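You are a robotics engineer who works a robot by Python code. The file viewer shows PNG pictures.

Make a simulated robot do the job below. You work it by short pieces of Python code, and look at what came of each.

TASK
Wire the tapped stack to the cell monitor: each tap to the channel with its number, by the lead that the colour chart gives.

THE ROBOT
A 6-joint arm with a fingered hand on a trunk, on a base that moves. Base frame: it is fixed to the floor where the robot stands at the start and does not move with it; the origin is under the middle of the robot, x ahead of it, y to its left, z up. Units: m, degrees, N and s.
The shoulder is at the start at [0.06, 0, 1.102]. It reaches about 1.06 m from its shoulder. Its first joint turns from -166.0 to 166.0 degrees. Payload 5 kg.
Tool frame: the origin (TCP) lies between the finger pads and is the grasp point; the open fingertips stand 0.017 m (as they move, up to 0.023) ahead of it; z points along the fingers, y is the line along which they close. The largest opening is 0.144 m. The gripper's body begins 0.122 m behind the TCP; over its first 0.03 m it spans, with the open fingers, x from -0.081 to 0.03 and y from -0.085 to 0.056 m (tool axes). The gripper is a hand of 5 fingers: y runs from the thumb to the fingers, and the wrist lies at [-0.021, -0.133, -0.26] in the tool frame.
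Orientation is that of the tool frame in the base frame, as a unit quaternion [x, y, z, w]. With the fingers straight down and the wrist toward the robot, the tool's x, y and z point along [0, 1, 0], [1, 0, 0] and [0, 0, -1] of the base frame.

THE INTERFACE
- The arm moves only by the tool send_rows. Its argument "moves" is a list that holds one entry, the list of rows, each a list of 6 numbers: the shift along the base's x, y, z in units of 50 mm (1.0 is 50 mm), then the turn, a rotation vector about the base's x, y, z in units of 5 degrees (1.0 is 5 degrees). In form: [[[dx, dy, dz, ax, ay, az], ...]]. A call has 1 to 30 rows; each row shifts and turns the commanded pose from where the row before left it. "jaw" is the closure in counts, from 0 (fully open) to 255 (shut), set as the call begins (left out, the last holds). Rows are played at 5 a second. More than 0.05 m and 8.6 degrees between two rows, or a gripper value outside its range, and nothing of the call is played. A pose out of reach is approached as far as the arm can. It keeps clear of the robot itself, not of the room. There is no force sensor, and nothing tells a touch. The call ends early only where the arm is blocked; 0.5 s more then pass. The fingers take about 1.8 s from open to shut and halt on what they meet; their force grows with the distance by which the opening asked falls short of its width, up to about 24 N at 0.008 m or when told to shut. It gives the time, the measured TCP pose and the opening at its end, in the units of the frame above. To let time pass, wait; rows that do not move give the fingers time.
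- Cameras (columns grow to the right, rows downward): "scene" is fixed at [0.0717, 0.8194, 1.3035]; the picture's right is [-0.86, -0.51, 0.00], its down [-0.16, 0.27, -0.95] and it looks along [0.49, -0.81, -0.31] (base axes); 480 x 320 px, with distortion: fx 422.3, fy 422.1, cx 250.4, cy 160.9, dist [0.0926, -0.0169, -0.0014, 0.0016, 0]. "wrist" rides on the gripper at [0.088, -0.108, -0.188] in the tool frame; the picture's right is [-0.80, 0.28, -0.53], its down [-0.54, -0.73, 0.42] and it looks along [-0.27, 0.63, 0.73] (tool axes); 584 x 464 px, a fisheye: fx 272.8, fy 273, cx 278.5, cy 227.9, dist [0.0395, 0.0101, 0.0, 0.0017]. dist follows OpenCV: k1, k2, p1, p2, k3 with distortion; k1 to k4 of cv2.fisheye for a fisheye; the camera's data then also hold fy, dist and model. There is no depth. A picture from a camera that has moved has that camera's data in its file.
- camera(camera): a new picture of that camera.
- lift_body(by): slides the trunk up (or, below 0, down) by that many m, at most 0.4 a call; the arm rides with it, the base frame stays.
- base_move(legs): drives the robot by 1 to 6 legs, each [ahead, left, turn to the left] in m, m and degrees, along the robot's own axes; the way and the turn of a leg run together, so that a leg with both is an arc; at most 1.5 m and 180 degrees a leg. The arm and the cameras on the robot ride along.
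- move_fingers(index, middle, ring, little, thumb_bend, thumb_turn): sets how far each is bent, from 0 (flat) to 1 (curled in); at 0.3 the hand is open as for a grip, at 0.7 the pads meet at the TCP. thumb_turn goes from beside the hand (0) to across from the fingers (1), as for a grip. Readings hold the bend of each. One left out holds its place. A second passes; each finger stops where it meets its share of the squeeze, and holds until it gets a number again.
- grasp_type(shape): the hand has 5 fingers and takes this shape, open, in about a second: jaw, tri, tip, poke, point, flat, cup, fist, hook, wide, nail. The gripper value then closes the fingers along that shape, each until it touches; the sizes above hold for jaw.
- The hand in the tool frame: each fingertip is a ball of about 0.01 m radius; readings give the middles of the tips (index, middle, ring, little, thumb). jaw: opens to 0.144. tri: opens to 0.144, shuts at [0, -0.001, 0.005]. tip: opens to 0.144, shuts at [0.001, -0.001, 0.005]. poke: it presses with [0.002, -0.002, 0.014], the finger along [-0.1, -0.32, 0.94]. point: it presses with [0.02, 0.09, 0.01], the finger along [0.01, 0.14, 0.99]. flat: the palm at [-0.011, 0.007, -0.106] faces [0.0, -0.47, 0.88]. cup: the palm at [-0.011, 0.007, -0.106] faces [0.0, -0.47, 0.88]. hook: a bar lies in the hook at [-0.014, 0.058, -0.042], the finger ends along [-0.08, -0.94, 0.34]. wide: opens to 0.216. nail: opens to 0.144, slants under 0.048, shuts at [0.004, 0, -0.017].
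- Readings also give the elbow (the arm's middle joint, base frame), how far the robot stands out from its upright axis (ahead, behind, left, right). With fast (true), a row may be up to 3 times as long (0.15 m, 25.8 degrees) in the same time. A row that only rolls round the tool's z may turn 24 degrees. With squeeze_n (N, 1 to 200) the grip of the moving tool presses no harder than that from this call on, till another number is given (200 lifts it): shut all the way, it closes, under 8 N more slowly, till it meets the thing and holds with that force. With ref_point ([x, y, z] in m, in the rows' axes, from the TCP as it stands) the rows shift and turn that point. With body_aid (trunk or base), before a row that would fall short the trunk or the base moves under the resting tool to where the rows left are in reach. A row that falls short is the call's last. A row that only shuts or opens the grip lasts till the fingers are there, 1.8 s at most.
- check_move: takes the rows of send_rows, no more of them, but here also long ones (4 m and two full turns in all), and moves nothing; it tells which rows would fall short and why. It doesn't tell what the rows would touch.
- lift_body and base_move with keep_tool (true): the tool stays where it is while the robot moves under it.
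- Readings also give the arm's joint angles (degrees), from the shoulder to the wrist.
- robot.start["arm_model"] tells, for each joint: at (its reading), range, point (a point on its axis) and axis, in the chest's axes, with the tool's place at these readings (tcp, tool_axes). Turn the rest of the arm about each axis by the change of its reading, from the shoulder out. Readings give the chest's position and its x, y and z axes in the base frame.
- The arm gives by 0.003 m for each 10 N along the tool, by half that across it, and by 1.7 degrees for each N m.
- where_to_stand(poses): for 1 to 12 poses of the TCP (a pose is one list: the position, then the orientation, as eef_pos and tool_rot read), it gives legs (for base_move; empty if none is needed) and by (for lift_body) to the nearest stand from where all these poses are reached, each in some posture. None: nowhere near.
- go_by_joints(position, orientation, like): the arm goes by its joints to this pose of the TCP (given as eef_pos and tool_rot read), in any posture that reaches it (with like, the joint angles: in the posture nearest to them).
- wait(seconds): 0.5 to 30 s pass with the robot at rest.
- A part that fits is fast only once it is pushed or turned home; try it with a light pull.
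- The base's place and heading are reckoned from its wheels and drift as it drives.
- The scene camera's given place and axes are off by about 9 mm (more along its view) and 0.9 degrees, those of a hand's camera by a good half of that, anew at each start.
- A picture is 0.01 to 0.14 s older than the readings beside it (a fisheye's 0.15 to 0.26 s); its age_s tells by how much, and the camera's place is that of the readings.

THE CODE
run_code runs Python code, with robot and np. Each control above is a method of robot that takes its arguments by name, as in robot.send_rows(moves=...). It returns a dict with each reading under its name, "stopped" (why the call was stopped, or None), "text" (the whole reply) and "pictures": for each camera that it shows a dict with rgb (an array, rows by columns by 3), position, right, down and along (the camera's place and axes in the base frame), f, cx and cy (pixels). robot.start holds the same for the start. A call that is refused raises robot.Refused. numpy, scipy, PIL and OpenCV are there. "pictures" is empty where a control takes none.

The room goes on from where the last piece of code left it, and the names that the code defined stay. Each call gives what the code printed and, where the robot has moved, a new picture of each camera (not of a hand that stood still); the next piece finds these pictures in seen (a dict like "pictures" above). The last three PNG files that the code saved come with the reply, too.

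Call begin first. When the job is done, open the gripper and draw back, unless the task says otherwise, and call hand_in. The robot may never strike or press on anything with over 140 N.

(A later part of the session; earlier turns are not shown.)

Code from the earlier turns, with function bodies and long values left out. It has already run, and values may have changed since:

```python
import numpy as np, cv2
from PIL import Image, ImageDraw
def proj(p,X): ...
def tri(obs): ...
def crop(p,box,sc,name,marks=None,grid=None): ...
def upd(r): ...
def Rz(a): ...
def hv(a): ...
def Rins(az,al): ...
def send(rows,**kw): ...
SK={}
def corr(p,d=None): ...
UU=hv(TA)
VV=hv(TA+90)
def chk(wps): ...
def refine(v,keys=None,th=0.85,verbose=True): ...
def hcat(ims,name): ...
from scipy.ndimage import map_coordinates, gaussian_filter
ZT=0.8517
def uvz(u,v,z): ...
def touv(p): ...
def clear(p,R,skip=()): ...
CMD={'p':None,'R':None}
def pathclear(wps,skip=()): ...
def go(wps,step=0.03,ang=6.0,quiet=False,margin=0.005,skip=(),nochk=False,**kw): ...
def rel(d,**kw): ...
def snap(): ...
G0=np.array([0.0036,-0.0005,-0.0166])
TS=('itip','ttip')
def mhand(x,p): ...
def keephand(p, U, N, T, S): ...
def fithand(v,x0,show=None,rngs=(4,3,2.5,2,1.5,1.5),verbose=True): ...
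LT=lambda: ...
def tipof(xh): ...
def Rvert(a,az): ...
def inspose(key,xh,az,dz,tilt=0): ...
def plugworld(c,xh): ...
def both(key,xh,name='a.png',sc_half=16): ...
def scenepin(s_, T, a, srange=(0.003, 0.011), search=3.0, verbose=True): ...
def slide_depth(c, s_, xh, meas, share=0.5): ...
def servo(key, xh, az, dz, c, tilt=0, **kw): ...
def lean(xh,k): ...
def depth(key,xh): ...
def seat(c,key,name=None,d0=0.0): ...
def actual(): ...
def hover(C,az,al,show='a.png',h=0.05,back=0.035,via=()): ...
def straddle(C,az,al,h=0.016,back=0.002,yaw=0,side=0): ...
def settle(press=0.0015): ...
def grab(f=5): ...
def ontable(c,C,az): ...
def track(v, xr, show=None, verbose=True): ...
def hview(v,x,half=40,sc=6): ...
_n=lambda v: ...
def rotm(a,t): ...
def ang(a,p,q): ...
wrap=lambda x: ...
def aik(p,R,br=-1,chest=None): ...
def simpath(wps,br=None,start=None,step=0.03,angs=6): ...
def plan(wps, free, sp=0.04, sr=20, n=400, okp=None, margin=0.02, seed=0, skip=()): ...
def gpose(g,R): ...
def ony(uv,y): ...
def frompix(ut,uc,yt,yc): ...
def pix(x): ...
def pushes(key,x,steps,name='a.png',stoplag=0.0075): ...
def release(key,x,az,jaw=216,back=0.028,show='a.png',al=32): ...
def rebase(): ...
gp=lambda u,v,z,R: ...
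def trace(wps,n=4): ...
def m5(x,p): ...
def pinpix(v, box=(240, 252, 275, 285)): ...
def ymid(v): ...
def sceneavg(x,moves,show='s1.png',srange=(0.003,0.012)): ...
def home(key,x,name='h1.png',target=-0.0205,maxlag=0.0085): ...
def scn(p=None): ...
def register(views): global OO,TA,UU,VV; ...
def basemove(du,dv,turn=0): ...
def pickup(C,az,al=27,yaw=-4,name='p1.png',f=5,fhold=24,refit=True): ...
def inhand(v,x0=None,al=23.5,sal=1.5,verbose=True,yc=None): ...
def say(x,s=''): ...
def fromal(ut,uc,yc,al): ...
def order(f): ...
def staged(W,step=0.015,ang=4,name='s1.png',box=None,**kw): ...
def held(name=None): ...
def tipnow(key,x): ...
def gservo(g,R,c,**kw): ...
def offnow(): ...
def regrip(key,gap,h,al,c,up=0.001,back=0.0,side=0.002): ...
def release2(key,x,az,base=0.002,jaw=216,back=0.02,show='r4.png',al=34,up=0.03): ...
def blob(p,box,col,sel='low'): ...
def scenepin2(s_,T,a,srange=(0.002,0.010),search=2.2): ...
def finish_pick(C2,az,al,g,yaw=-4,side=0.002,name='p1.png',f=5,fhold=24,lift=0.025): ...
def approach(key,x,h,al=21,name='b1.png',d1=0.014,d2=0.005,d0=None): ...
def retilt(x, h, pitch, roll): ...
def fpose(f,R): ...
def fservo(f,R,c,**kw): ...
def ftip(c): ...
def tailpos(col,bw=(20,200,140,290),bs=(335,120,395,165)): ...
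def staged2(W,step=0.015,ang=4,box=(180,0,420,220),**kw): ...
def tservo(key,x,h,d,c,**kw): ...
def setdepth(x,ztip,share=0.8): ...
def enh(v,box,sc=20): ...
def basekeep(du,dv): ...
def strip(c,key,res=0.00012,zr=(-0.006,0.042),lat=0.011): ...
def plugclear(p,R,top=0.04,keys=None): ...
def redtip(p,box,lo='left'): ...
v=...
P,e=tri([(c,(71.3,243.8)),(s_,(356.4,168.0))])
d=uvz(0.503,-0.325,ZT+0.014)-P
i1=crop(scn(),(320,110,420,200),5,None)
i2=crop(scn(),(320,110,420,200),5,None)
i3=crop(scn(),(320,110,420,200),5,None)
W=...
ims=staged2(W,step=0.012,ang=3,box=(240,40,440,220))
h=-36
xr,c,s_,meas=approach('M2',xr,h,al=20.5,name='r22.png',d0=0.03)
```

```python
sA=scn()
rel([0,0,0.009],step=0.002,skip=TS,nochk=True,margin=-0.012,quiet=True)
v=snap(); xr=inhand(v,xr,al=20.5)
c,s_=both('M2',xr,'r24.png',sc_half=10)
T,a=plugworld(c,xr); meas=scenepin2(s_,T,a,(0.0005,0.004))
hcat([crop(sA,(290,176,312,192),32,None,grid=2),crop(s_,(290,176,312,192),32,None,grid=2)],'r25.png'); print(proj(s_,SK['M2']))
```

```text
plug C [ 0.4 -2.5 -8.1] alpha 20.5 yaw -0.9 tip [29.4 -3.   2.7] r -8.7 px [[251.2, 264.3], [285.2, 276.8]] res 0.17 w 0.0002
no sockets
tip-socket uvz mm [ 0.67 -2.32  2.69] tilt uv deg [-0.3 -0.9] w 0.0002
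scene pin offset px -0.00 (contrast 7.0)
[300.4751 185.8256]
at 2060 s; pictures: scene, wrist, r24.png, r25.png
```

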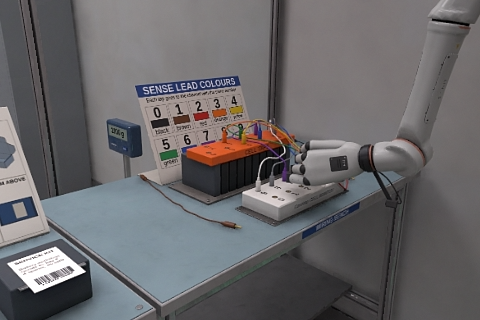

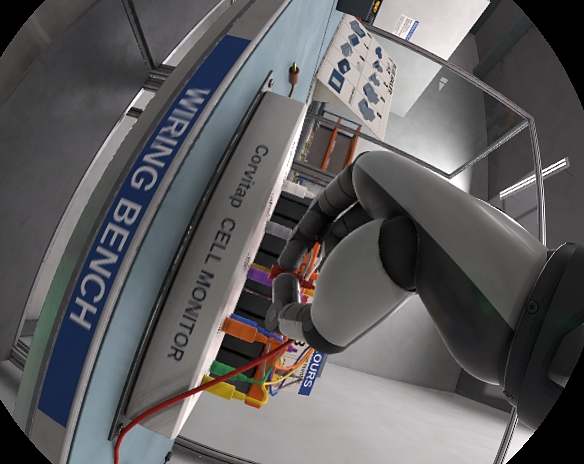

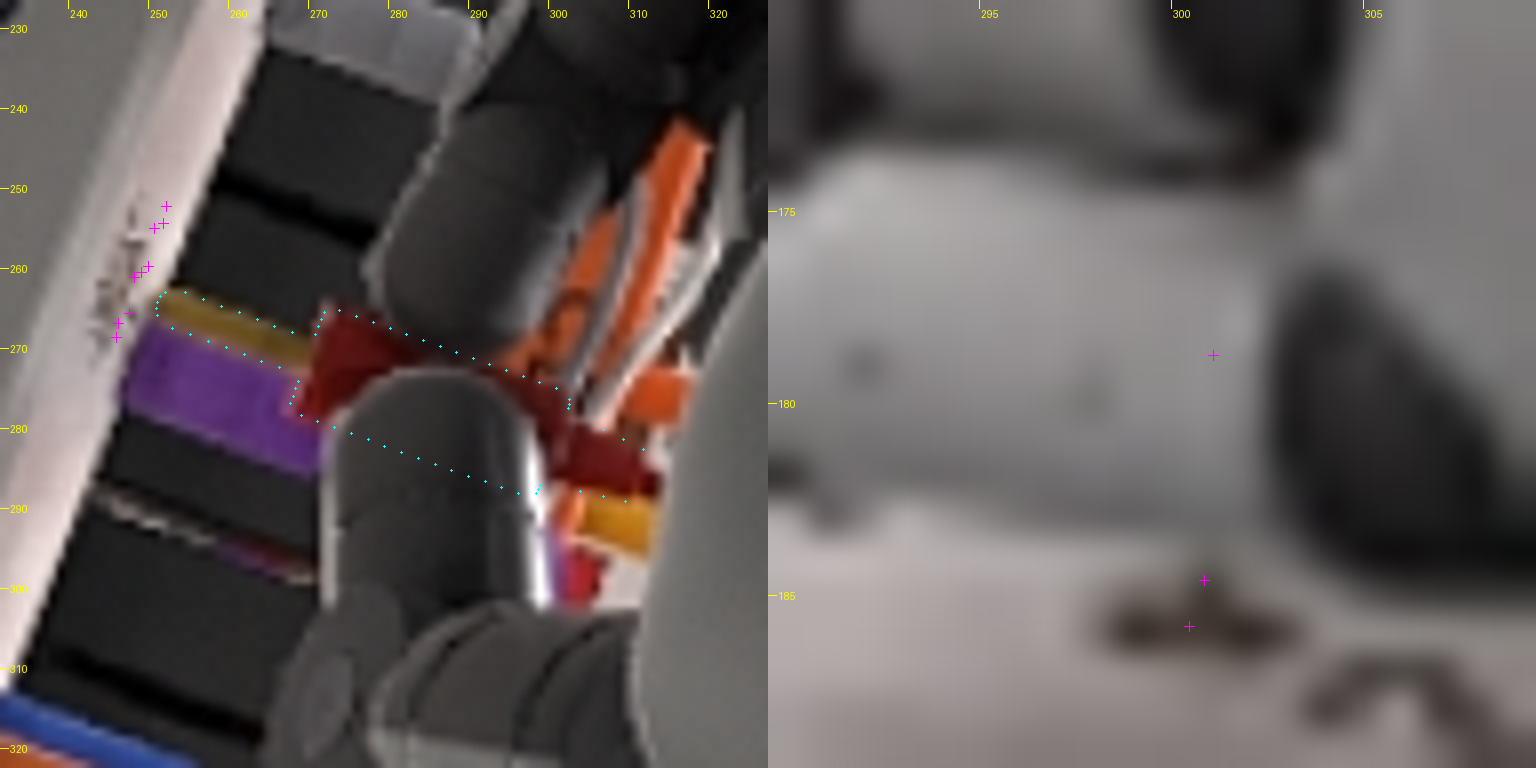

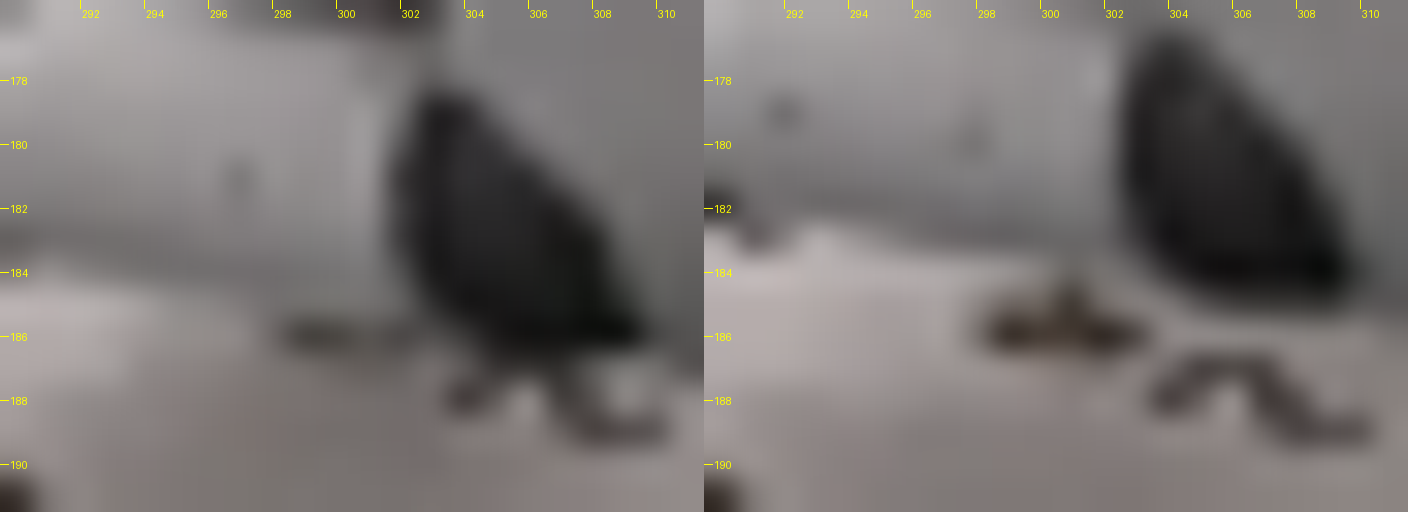

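```python
def plugoff(c,key,zr=(0.006,0.020),lat=0.010):
    S=SK[key]; d=S-c['position']; d[2]=0; dist=np.linalg.norm(d); d/=dist; e=np.array([d[1],-d[0],0])
    ls=np.arange(-lat,lat,0.0001); zs=np.linspace(zr[0],zr[1],12); Z,Lq=np.meshgrid(zs,ls,indexing='ij')
    U=proj(c,(S+Z[...,None]*np.array([0,0,1.])+Lq[...,None]*e).reshape(-1,3))
    lab=cv2.cvtColor(c['rgb'].astype(np.float32)/255,cv2.COLOR_RGB2LAB)
    pr=np.stack([np.median(map_coordinates(lab[...,k],[U[:,1],U[:,0]],order=1).reshape(Z.shape),0) for k in range(3)],1)
    g=np.linalg.norm(np.gradient(gaussian_filter(pr,(4,0)),axis=0),axis=1)
    out=[]
    for sgn in(-1,1):
        m=np.abs(ls-sgn*0.006)<0.003; i=np.argmax(g*m); out.append((ls[i],g[i]))
    off=(out[0][0]+out[1][0])/2; print(key,'right offset mm %.2f width %.1f dist %.3f -> mrad %.2f'%(off*1000,(out[1][0]-out[0][0])*1000,dist,off/dist*1000),np.round([out[0][1],out[1][1]],2)); return off/dist
v=snap(); c=corr(v)
for k in ['M3','M4','M7','M8','M9']: plugoff(c,k,zr=(0.004,0.016))
hcat([strip(c,k) for k in ['M4','M3','M7','M8','M9']],'r26.png')
T,a=plugworld(c,xr); d=SK['M2']-c['position']; d[2]=0; d/=np.linalg.norm(d); e=np.array([d[1],-d[0],0]); print('tip right of socket mm',(T-SK['M2'])@e*1000,'along',(T-SK['M2'])@d*1000)
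```

```text
M3 right offset mm 2.95 width 12.1 dist 0.233 -> mrad 12.66 [3.28 1.47]
M4 right offset mm 2.75 width 12.5 dist 0.245 -> mrad 11.24 [2.27 1.76]
M7 right offset mm 1.05 width 15.9 dist 0.291 -> mrad 3.61 [1.56 0.81]
M8 right offset mm 2.90 width 12.2 dist 0.301 -> mrad 9.63 [2.07 0.15]
M9 right offset mm 3.00 width 12.0 dist 0.320 -> mrad 9.37 [1.68 0.81]
tip right of socket mm 2.38751851668438 along 0.3792359121394904
at 2060 s; pictures: scene, wrist, r26.png
```

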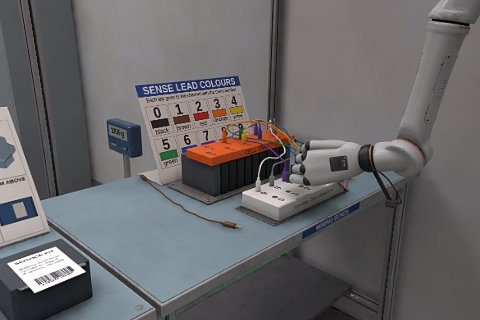

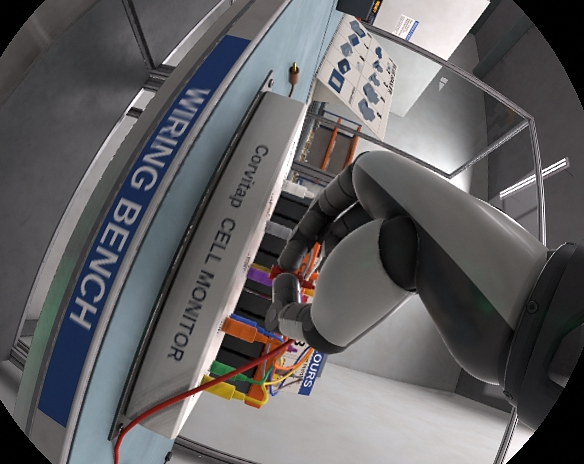

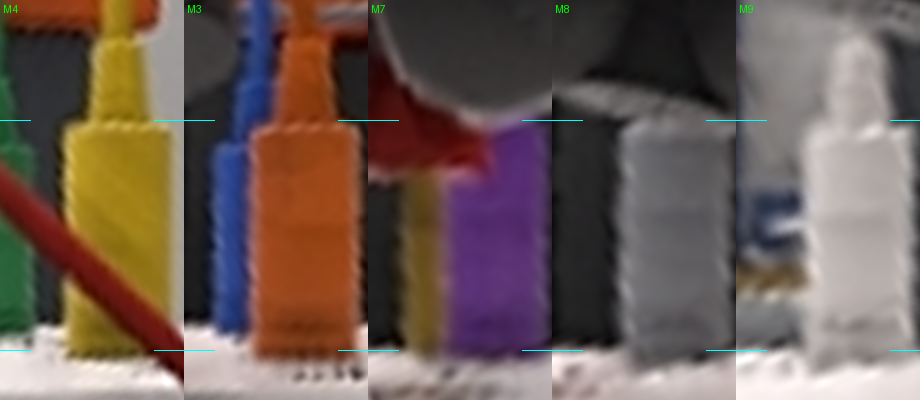

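```python
def latcheck(key,x,refs,v=None):
    v=v or snap(); c=corr(v); T,a=plugworld(c,x); d=SK[key]-c['position']; d[2]=0; dist=np.linalg.norm(d); d/=dist; e=np.array([d[1],-d[0],0])
    offs=[plugoff(c,k,zr=(0.004,0.016))*np.linalg.norm((SK[k]-c['position'])[:2]) for k in refs]
    r=(T-SK[key])@e-np.median(offs); print('tip right of true socket mm %.2f, height %.1f'%(r*1000,(T[2]-SK[key][2])*1000)); return r,e,d,c
rel(UU*0.0011-VV*0.0004,step=0.001,skip=TS,margin=-0.004,quiet=True)
r,e,d,c=latcheck('M2',xr,['M3','M4','M8','M9'])
s_=scn(); hcat([hview(c,xr),crop(s_,(290,176,312,192),30,None,grid=2)],'r27.png')
```

```text
M3 right offset mm 2.70 width 12.6 dist 0.232 -> mrad 11.63 [3.2  1.96]
M4 right offset mm 2.65 width 12.7 dist 0.244 -> mrad 10.87 [2.48 2.01]
M8 right offset mm 2.60 width 12.8 dist 0.301 -> mrad 8.65 [1.99 0.73]
M9 right offset mm 2.55 width 12.9 dist 0.320 -> mrad 7.98 [2.02 1.88]
tip right of true socket mm 0.35, height 3.9
at 2061 s; pictures: scene, wrist, r27.png
```

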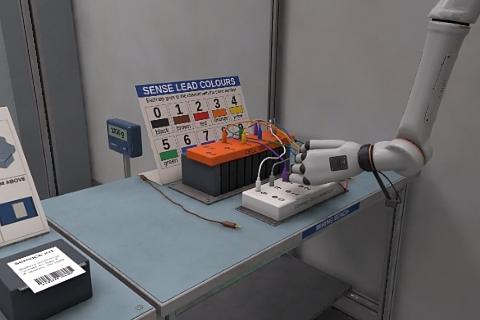

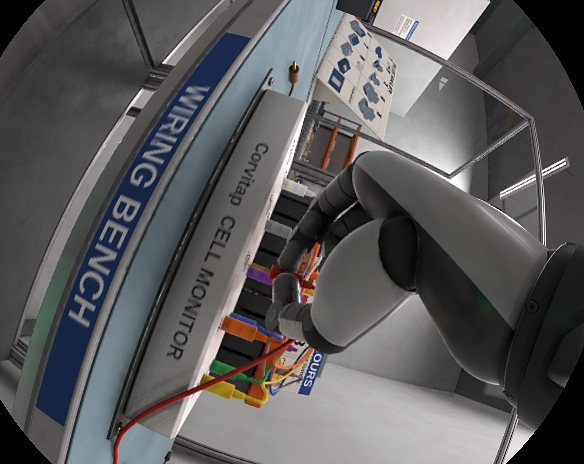

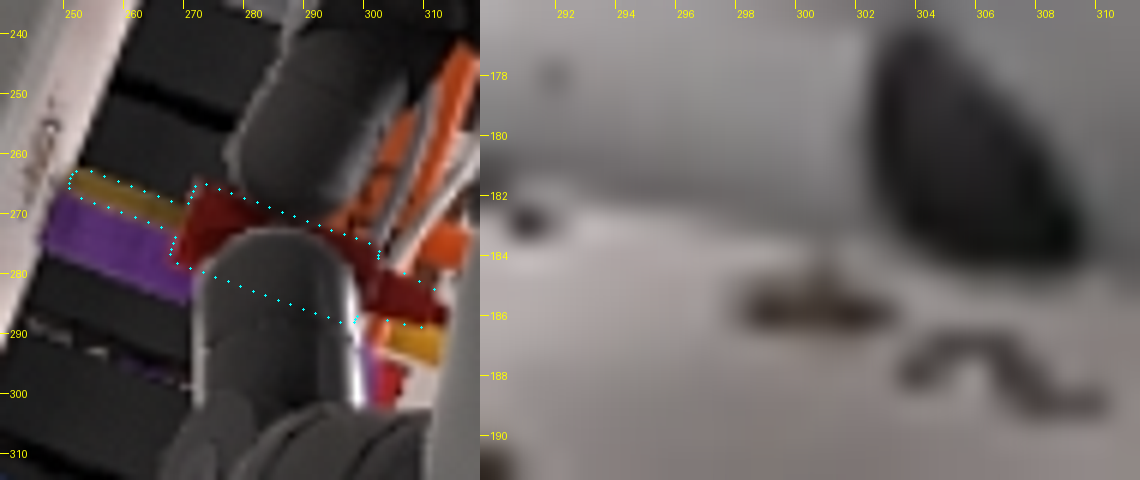

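```python
rel([0,0,-0.003],step=0.0015,skip=TS,nochk=True,margin=-0.012,quiet=True)
r,e,d,c=latcheck('M2',xr,['M3','M4','M8','M9'])
s_=scn(); hcat([hview(c,xr),crop(s_,(290,176,312,192),30,None,grid=2)],'r28.png')
```

```text
M3 right offset mm 1.40 width 13.2 dist 0.232 -> mrad 6.04 [3.43 2.96]
M4 right offset mm 1.00 width 13.0 dist 0.244 -> mrad 4.11 [2.23 2.2 ]
M8 right offset mm 1.70 width 13.6 dist 0.299 -> mrad 5.68 [2.01 1.74]
M9 right offset mm 1.55 width 13.7 dist 0.318 -> mrad 4.87 [1.42 2.49]
tip right of true socket mm -0.02, height 2.6
at 2063 s; pictures: scene, wrist, r28.png
```

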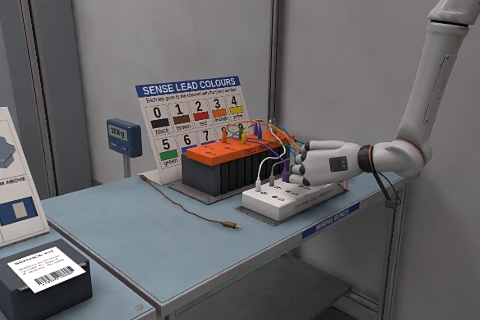

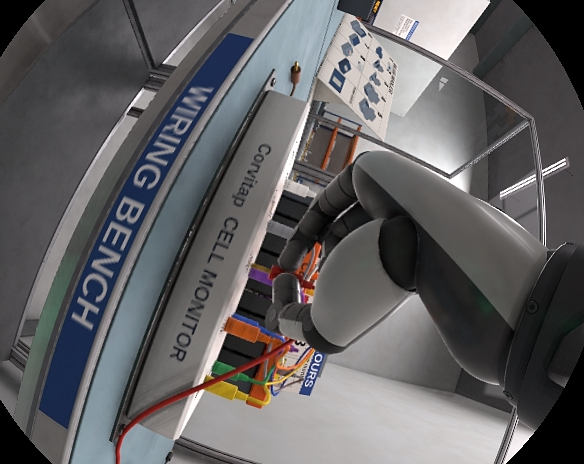

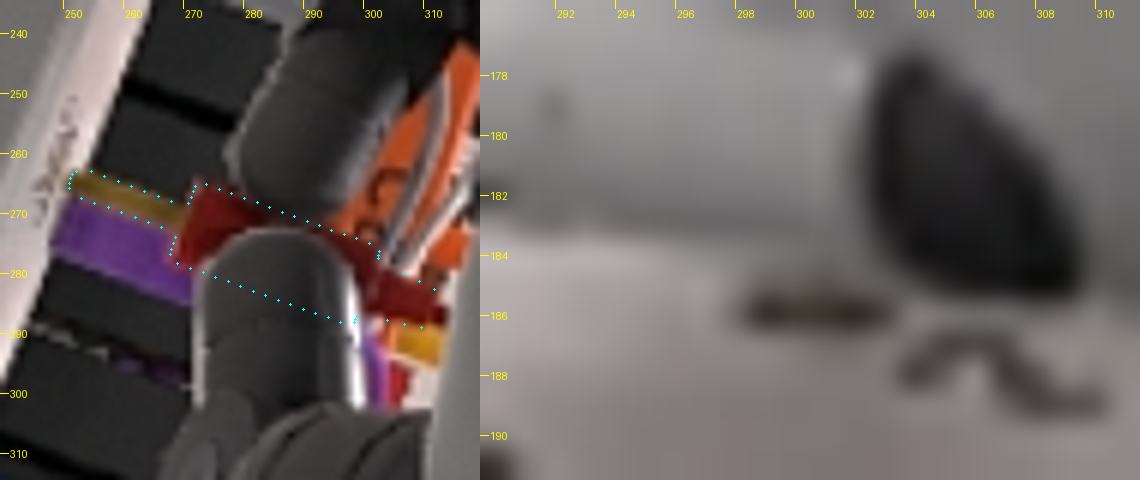

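```python
z=pushes('M2',xr,[0.002,0.002,0.003],'r29.png',stoplag=0.0042)
```

```text
cmd [ 1.2 -1.2 -0.8] read [ 1.7 -2.3 -0.7] cam [ 0.8 -1.7 -0.1] 0.0002
cmd [ 1.2 -1.2 -2.8] read [ 2.1 -0.9 -1.9] cam [ 1.2 -2.3 -2.6] 0.0002
cmd [ 1.2 -1.2 -5.8] read [ 2.7 -2.7 -4.4] cam [ 3.1 -0.6 -4.3] 0.0002
at 2066 s; pictures: scene, wrist, r29.png
```

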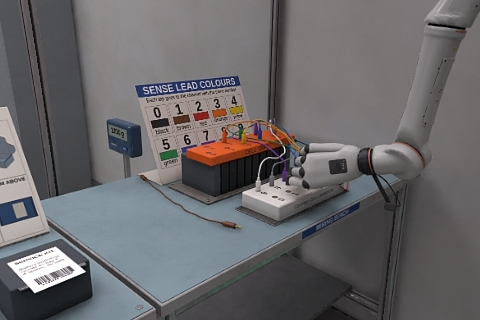

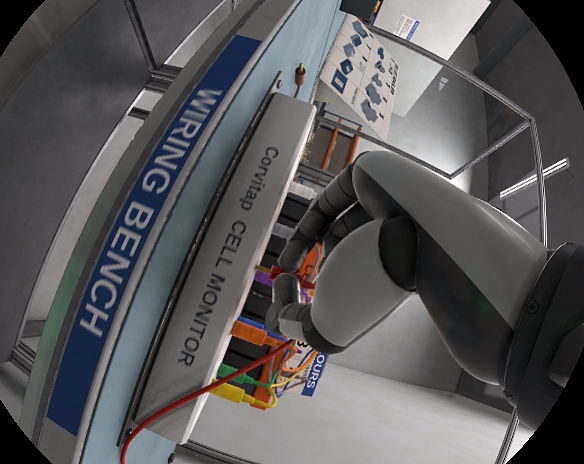

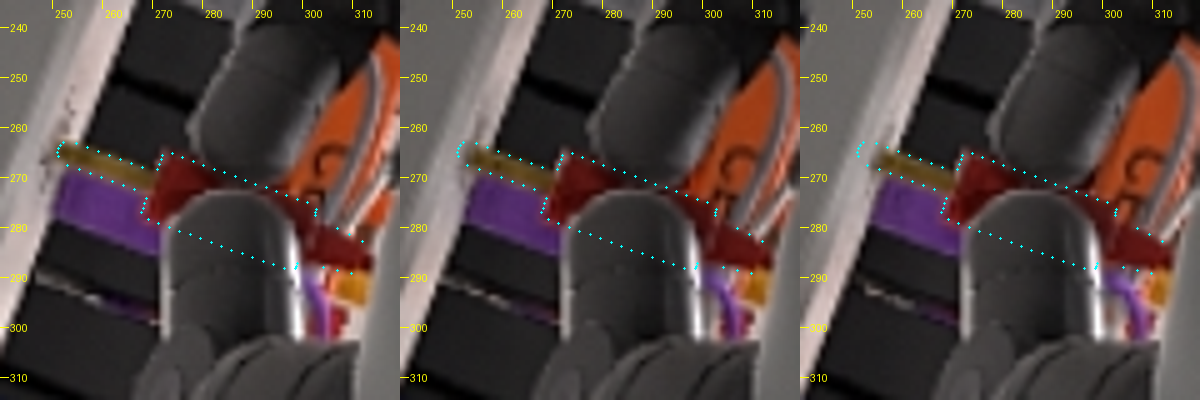

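```python
z=pushes('M2',xr,[0.004,0.004,0.003],'r30.png',stoplag=0.005)
print(clear(CMD['p'],CMD['R'])[:2])
```

```text
cmd [ 1.2 -1.2 -9.8] read [ 1.7  0.1 -7.4] cam [ 2.   0.7 -7.1] 0.0002
cmd [  1.2  -1.2 -13.8] read [ 1.3 -0.3 -9.8] cam [ 2.4 -1.4 -9. ] 0.0002
cmd [  1.2  -1.2 -16.8] read [  1.9   0.4 -11.8] cam [  3.2   0.6 -10.2] 0.0002
[(0.0034, 'monitor', 'itip'), (0.0434, 'mflange', 'itip')]
at 2071 s; pictures: scene, wrist, r30.png
```

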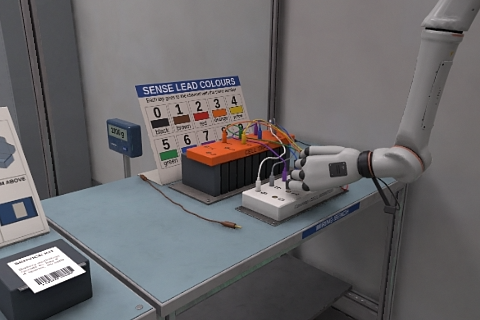

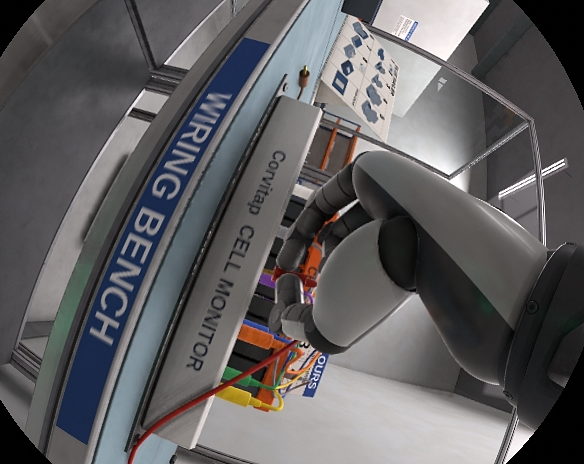

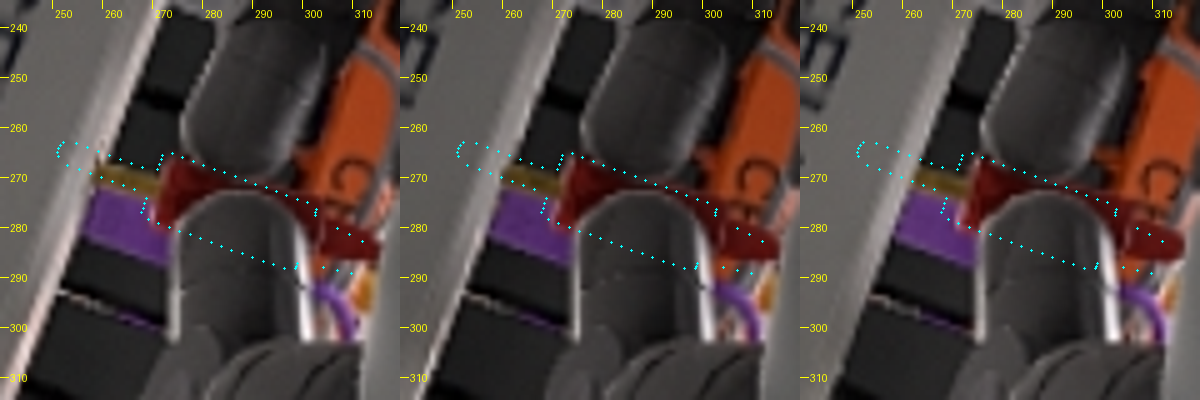

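```python
ims=[]
x2=retilt(xr,-36,-3,0); c,z,zc=depth('M2',xr); ims.append(hview(c,xr,half=36,sc=7))
rel(-UU*0.0013,step=0.001,skip=TS,nochk=True,margin=-0.012,quiet=True); c,z,zc=depth('M2',xr); ims.append(hview(c,xr,half=36,sc=7))
hcat(ims,'r31.png')
```

```text
plug C [ 0.4 -2.5 -8.1] alpha 17.5 yaw -0.9 tip [29.9 -3.   1.2] r -10.3 px [[251.5, 263.4], [285.2, 276.8]] 
cmd [  2.7  -1.9 -16.8] read [  3.   -0.1 -12. ] cam [  2.6  -0.4 -10.9] 0.0002
cmd [  1.4  -1.9 -16.8] read [  2.9   0.2 -12. ] cam [  3.5  -0.6 -10.2] 0.0002
at 2073 s; pictures: scene, wrist, r31.png
```

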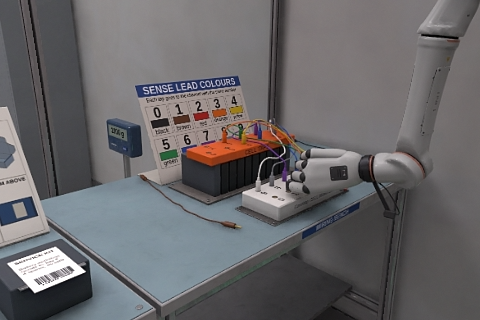

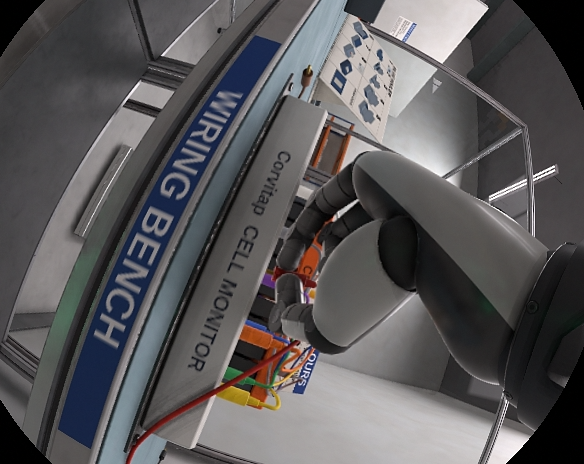

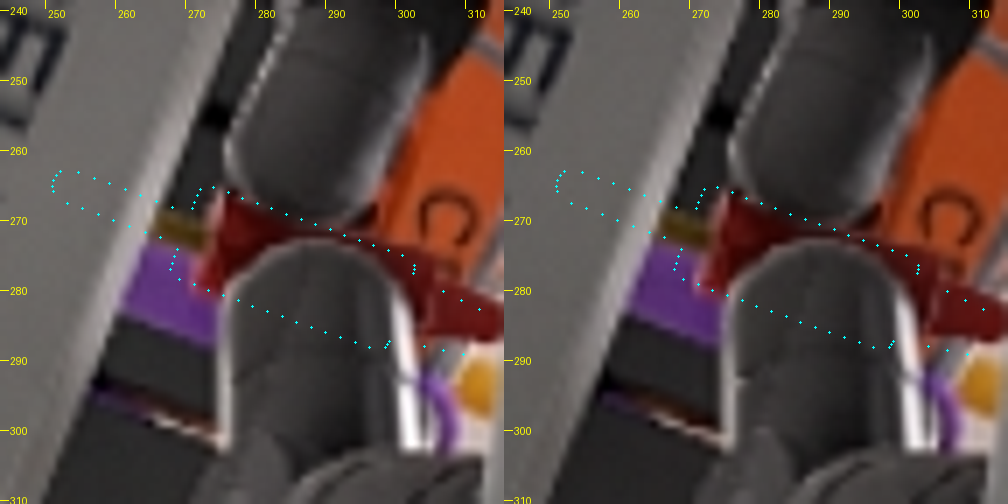

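```python
rel([0,0,0.005],step=0.002,skip=TS,nochk=True,margin=-0.025,quiet=True)
send([[0]*6]*2,jaw=216); v=snap(); c=corr(v); i1=hview(c,xr)
rel([0,0,0.005],skip=TS,nochk=True,margin=-0.02,quiet=True)
g=CMD['p']+CMD['R']@G0
go([gpose(g-hv(-36)*0.012+[0,0,0.006],Rins(-36,27))],step=0.006,ang=3,skip=TS,margin=-0.005)
c=refine(snap())
hcat([i1,hview(c,xr),strip(c,'M2',zr=(-0.006,0.052)),strip(c,'M3',zr=(-0.006,0.052))],'r32.png')
```

```text
t 2078.1 uvz [ 0.5234 -0.0638  0.9209] err [-0.   0.6 -0.2] deg 0.3 q [ -5.8  30.5 138.1  19.9 -67.5 -55.1] w 0.0236 clr (0.0169, 'monitor', 'idip')
no sockets
at 2079 s; pictures: scene, wrist, r32.png
```

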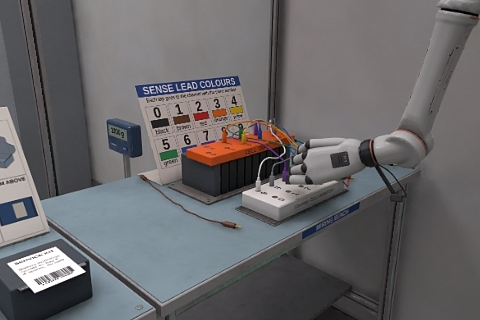

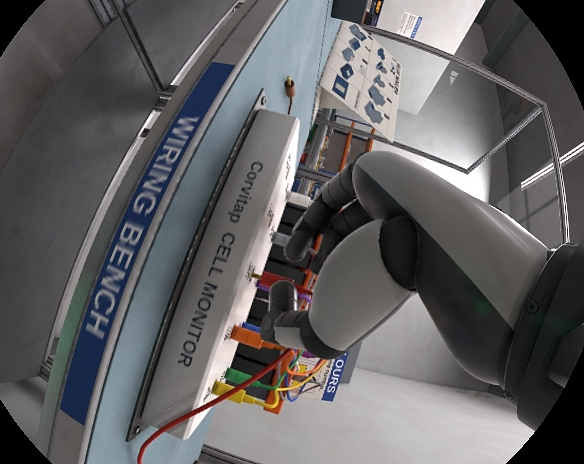

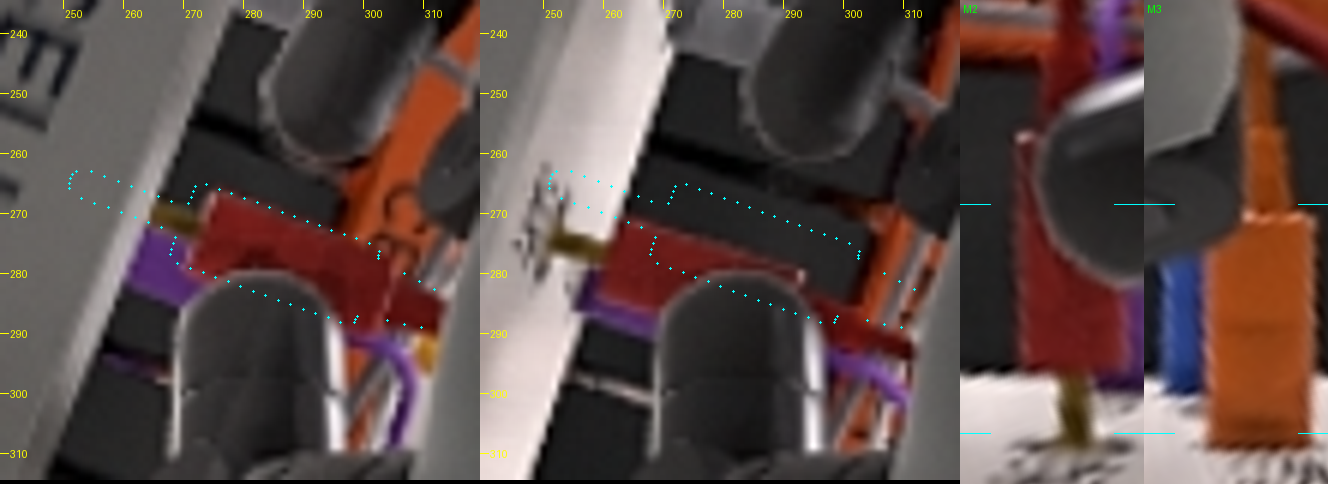

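```python
SK0={k:v_.copy() for k,v_ in SK.items()}
SK['M2']=SK0['M2']-VV*0.0025-[0,0,0.0007]
try:
    xr2,o0,o1,ims=regrip('M2',0.0088,-36,22,corr(snap()),up=0.002,back=-0.001)
    hcat(ims,'r33.png')
finally:
    SKM2=SK['M2'].copy(); SK['M2']=SK0['M2'].copy()
```

```text
no sockets
plug C [  5.2  -4.  -17.3] alpha 22.1 yaw -0.2 tip [33.9 -4.1 -5.6] r -18.2 px [[250.8, 259.4], [286.2, 272.3]] 
closed 0.0079 [0.0057, 0.0125, -0.0164] [0.0029, -0.0165, -0.0178]
offset free [ 0.3 -0.   0.9] gripped [ 0.5 -0.2  0.7] 0.0057
at 2086 s; pictures: scene, wrist, r33.png
```

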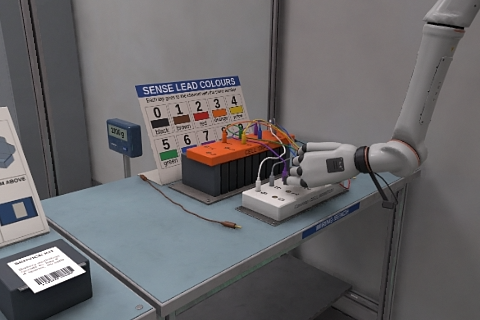

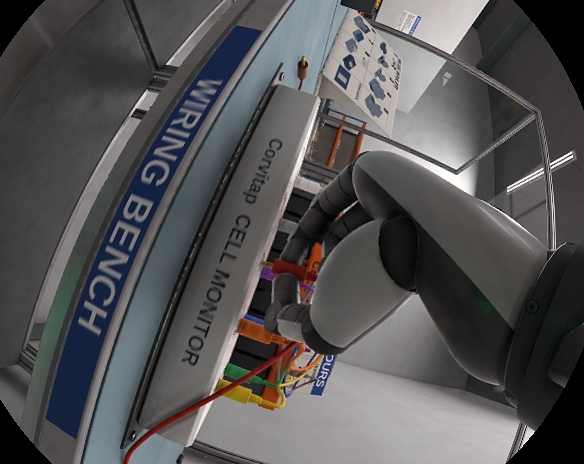

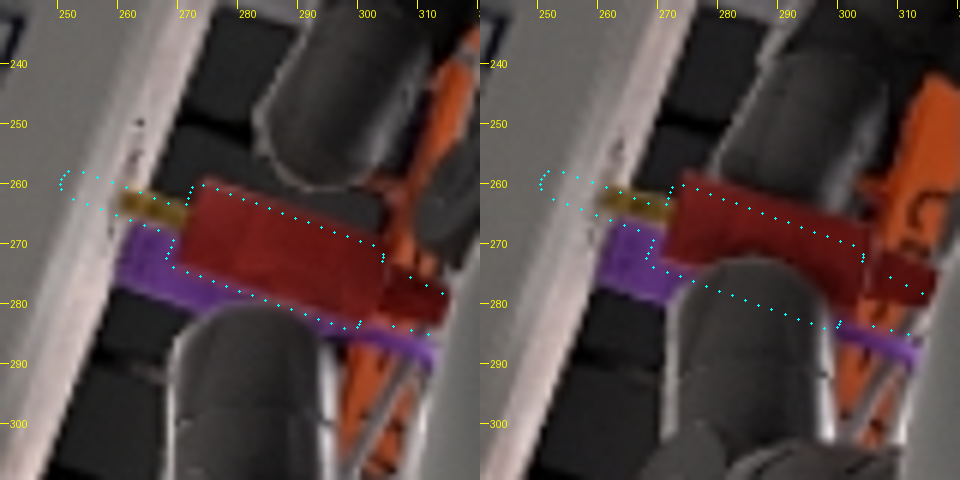

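```python
rel(-CMD['R'][:,1]*np.array([1,1,0])*0.0013,step=0.001,skip=TS,nochk=True,margin=-0.012,quiet=True)
z=pushes('M2',xr2,[0.003,0.003,0.003,0.003,0.002,0.002],'r34.png',stoplag=0.0075)
```

```text
cmd [ -1.   -4.2 -13. ] read [  0.6  -2.8 -11. ] cam [  0.9  -3.4 -11.1] 0.0056
cmd [ -1.   -4.2 -16. ] read [  0.3  -3.9 -13.7] cam [ -0.8  -3.7 -12.2] 0.0058
cmd [ -1.   -4.2 -19. ] read [  0.8  -3.1 -13.4] cam [  1.2  -2.1 -14.4] 0.0058
cmd [ -1.   -4.2 -22. ] read [  0.7  -2.7 -15.2] cam [  0.7  -2.5 -15.1] 0.0058
cmd [ -1.   -4.2 -24. ] read [  0.7  -4.  -17.3] cam [  1.1  -2.9 -16.7] 0.0059
cmd [ -1.   -4.2 -26. ] read [  0.5  -3.9 -18.6] cam [  0.7  -3.5 -16.7] 0.0059
at 2094 s; pictures: scene, wrist
```

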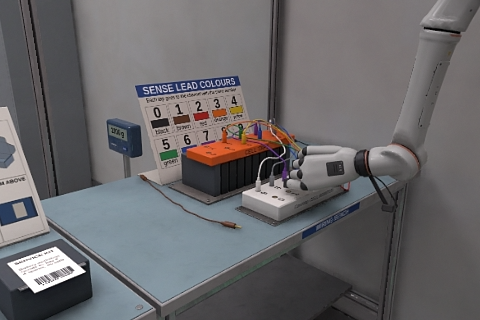

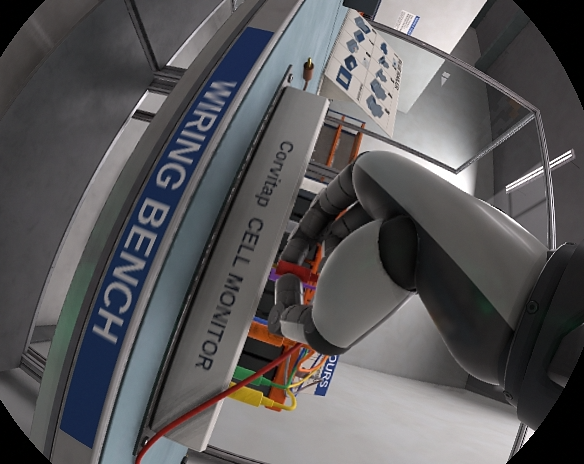

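```python
v=snap(); hcat([Image.open('r34.png').crop((800,0,2400,400)),hview(v,xr2)],'r35.png')
```

```text
at 2095 s; pictures: scene, wrist
```

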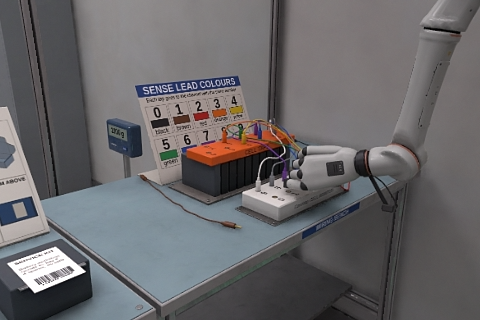

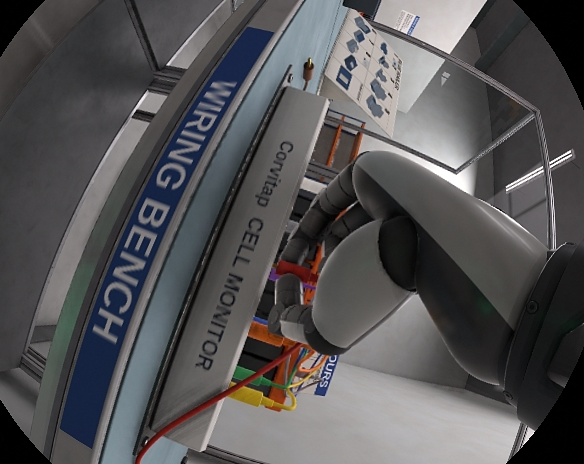

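```python
hcat([Image.open('r34.png').crop((1200,0,2400,400)),hview(v,xr2)],'r36.png')
```

```text
at 2095 s; pictures: r36.png
```

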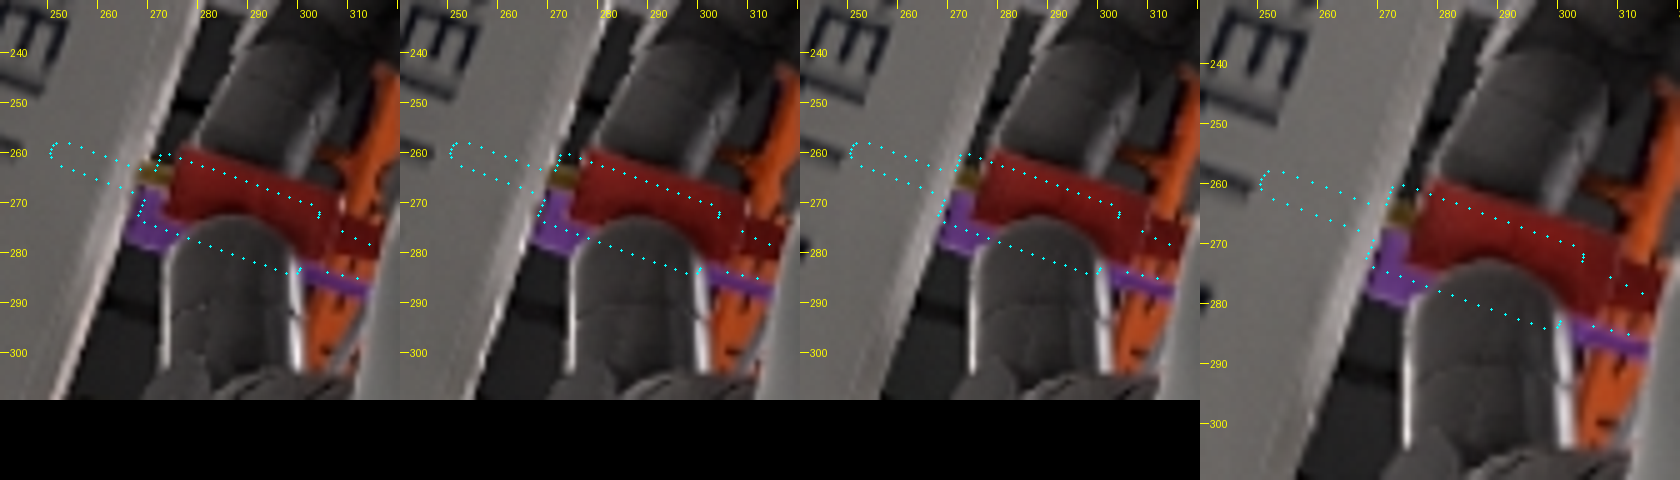

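```python
ims=[]; x2=xr2.copy()
for (pi,ro) in [(2.5,0),(-2.5,-2),(0,2)]:
    x2=retilt(x2,-36,pi,ro); c,z,zc=depth('M2',xr2); ims.append(hview(c,xr2,half=36,sc=7))
hcat(ims,'r37.png')
```

```text
plug C [  5.2  -4.  -17.3] alpha 24.6 yaw -0.2 tip [33.3 -4.1 -4.4] r -16.8 px [[250.7, 260.2], [286.2, 272.3]] 
cmd [ -2.2  -3.7 -25.9] read [ -1.3  -3.2 -21.8] cam [ -1.   -2.2 -21.2] 0.0059
plug C [  5.2  -4.  -17.3] alpha 22.1 yaw -2.2 tip [33.9 -5.2 -5.6] r -18.2 px [[250.4, 260.5], [286.2, 272.3]] 
cmd [ -0.6  -3.2 -25.9] read [  0.2  -3.4 -21.9] cam [  0.3  -3.1 -21.7] 0.0059
plug C [  5.2  -4.  -17.3] alpha 22.1 yaw -0.2 tip [33.9 -4.1 -5.6] r -18.2 px [[250.8, 259.4], [286.2, 272.3]] 
cmd [ -1.   -4.2 -26. ] read [ -0.2  -4.  -21.8] cam [  0.9  -4.1 -20.5] 0.0058
at 2099 s; pictures: scene, wrist, r37.png
```

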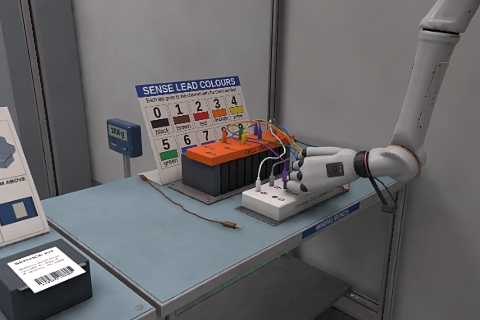

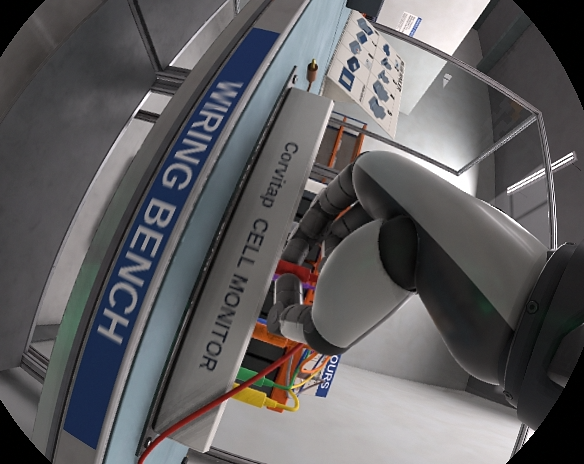

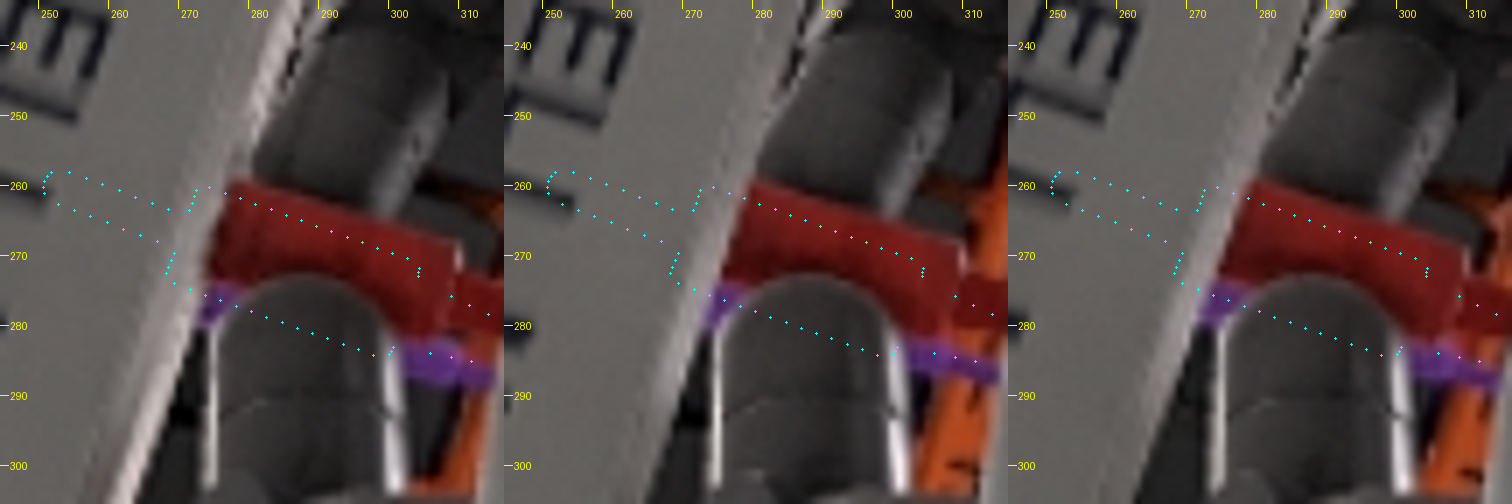

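```python
z=pushes('M2',xr2,[0.0012],'r38.png',stoplag=0.011)
c=release2('M2',xr2,-36,base=0.0005,show='r39.png',al=32,back=0.04,up=0.015)
hcat([strip(c,k) for k in ['M2','M3','M4','M8']]+[crop(scn(),(260,120,400,220),4,None)],'r40.png')
```

```text
cmd [ -1.   -4.2 -27.2] read [  0.1  -4.1 -22. ] cam [  1.1  -4.2 -20.7] 0.0058
cmd [ -1.   -4.2 -27.2] read [  0.1  -4.1 -22. ] cam [  1.1  -4.2 -20.7] 0.0058
t 2106.2 uvz [ 0.5019 -0.058   0.9309] err [-0.  -0.6 -0.4] deg 0.4 q [ -6.8  24.4 140.7  17.  -58.5 -54.2] w 0.0229 clr (0.0247, 'monitor', 'idip')
no sockets
M2 gap mm -0.9 res 0.16
at 2107 s; pictures: scene, wrist, r38.png, r39.png, r40.png
```

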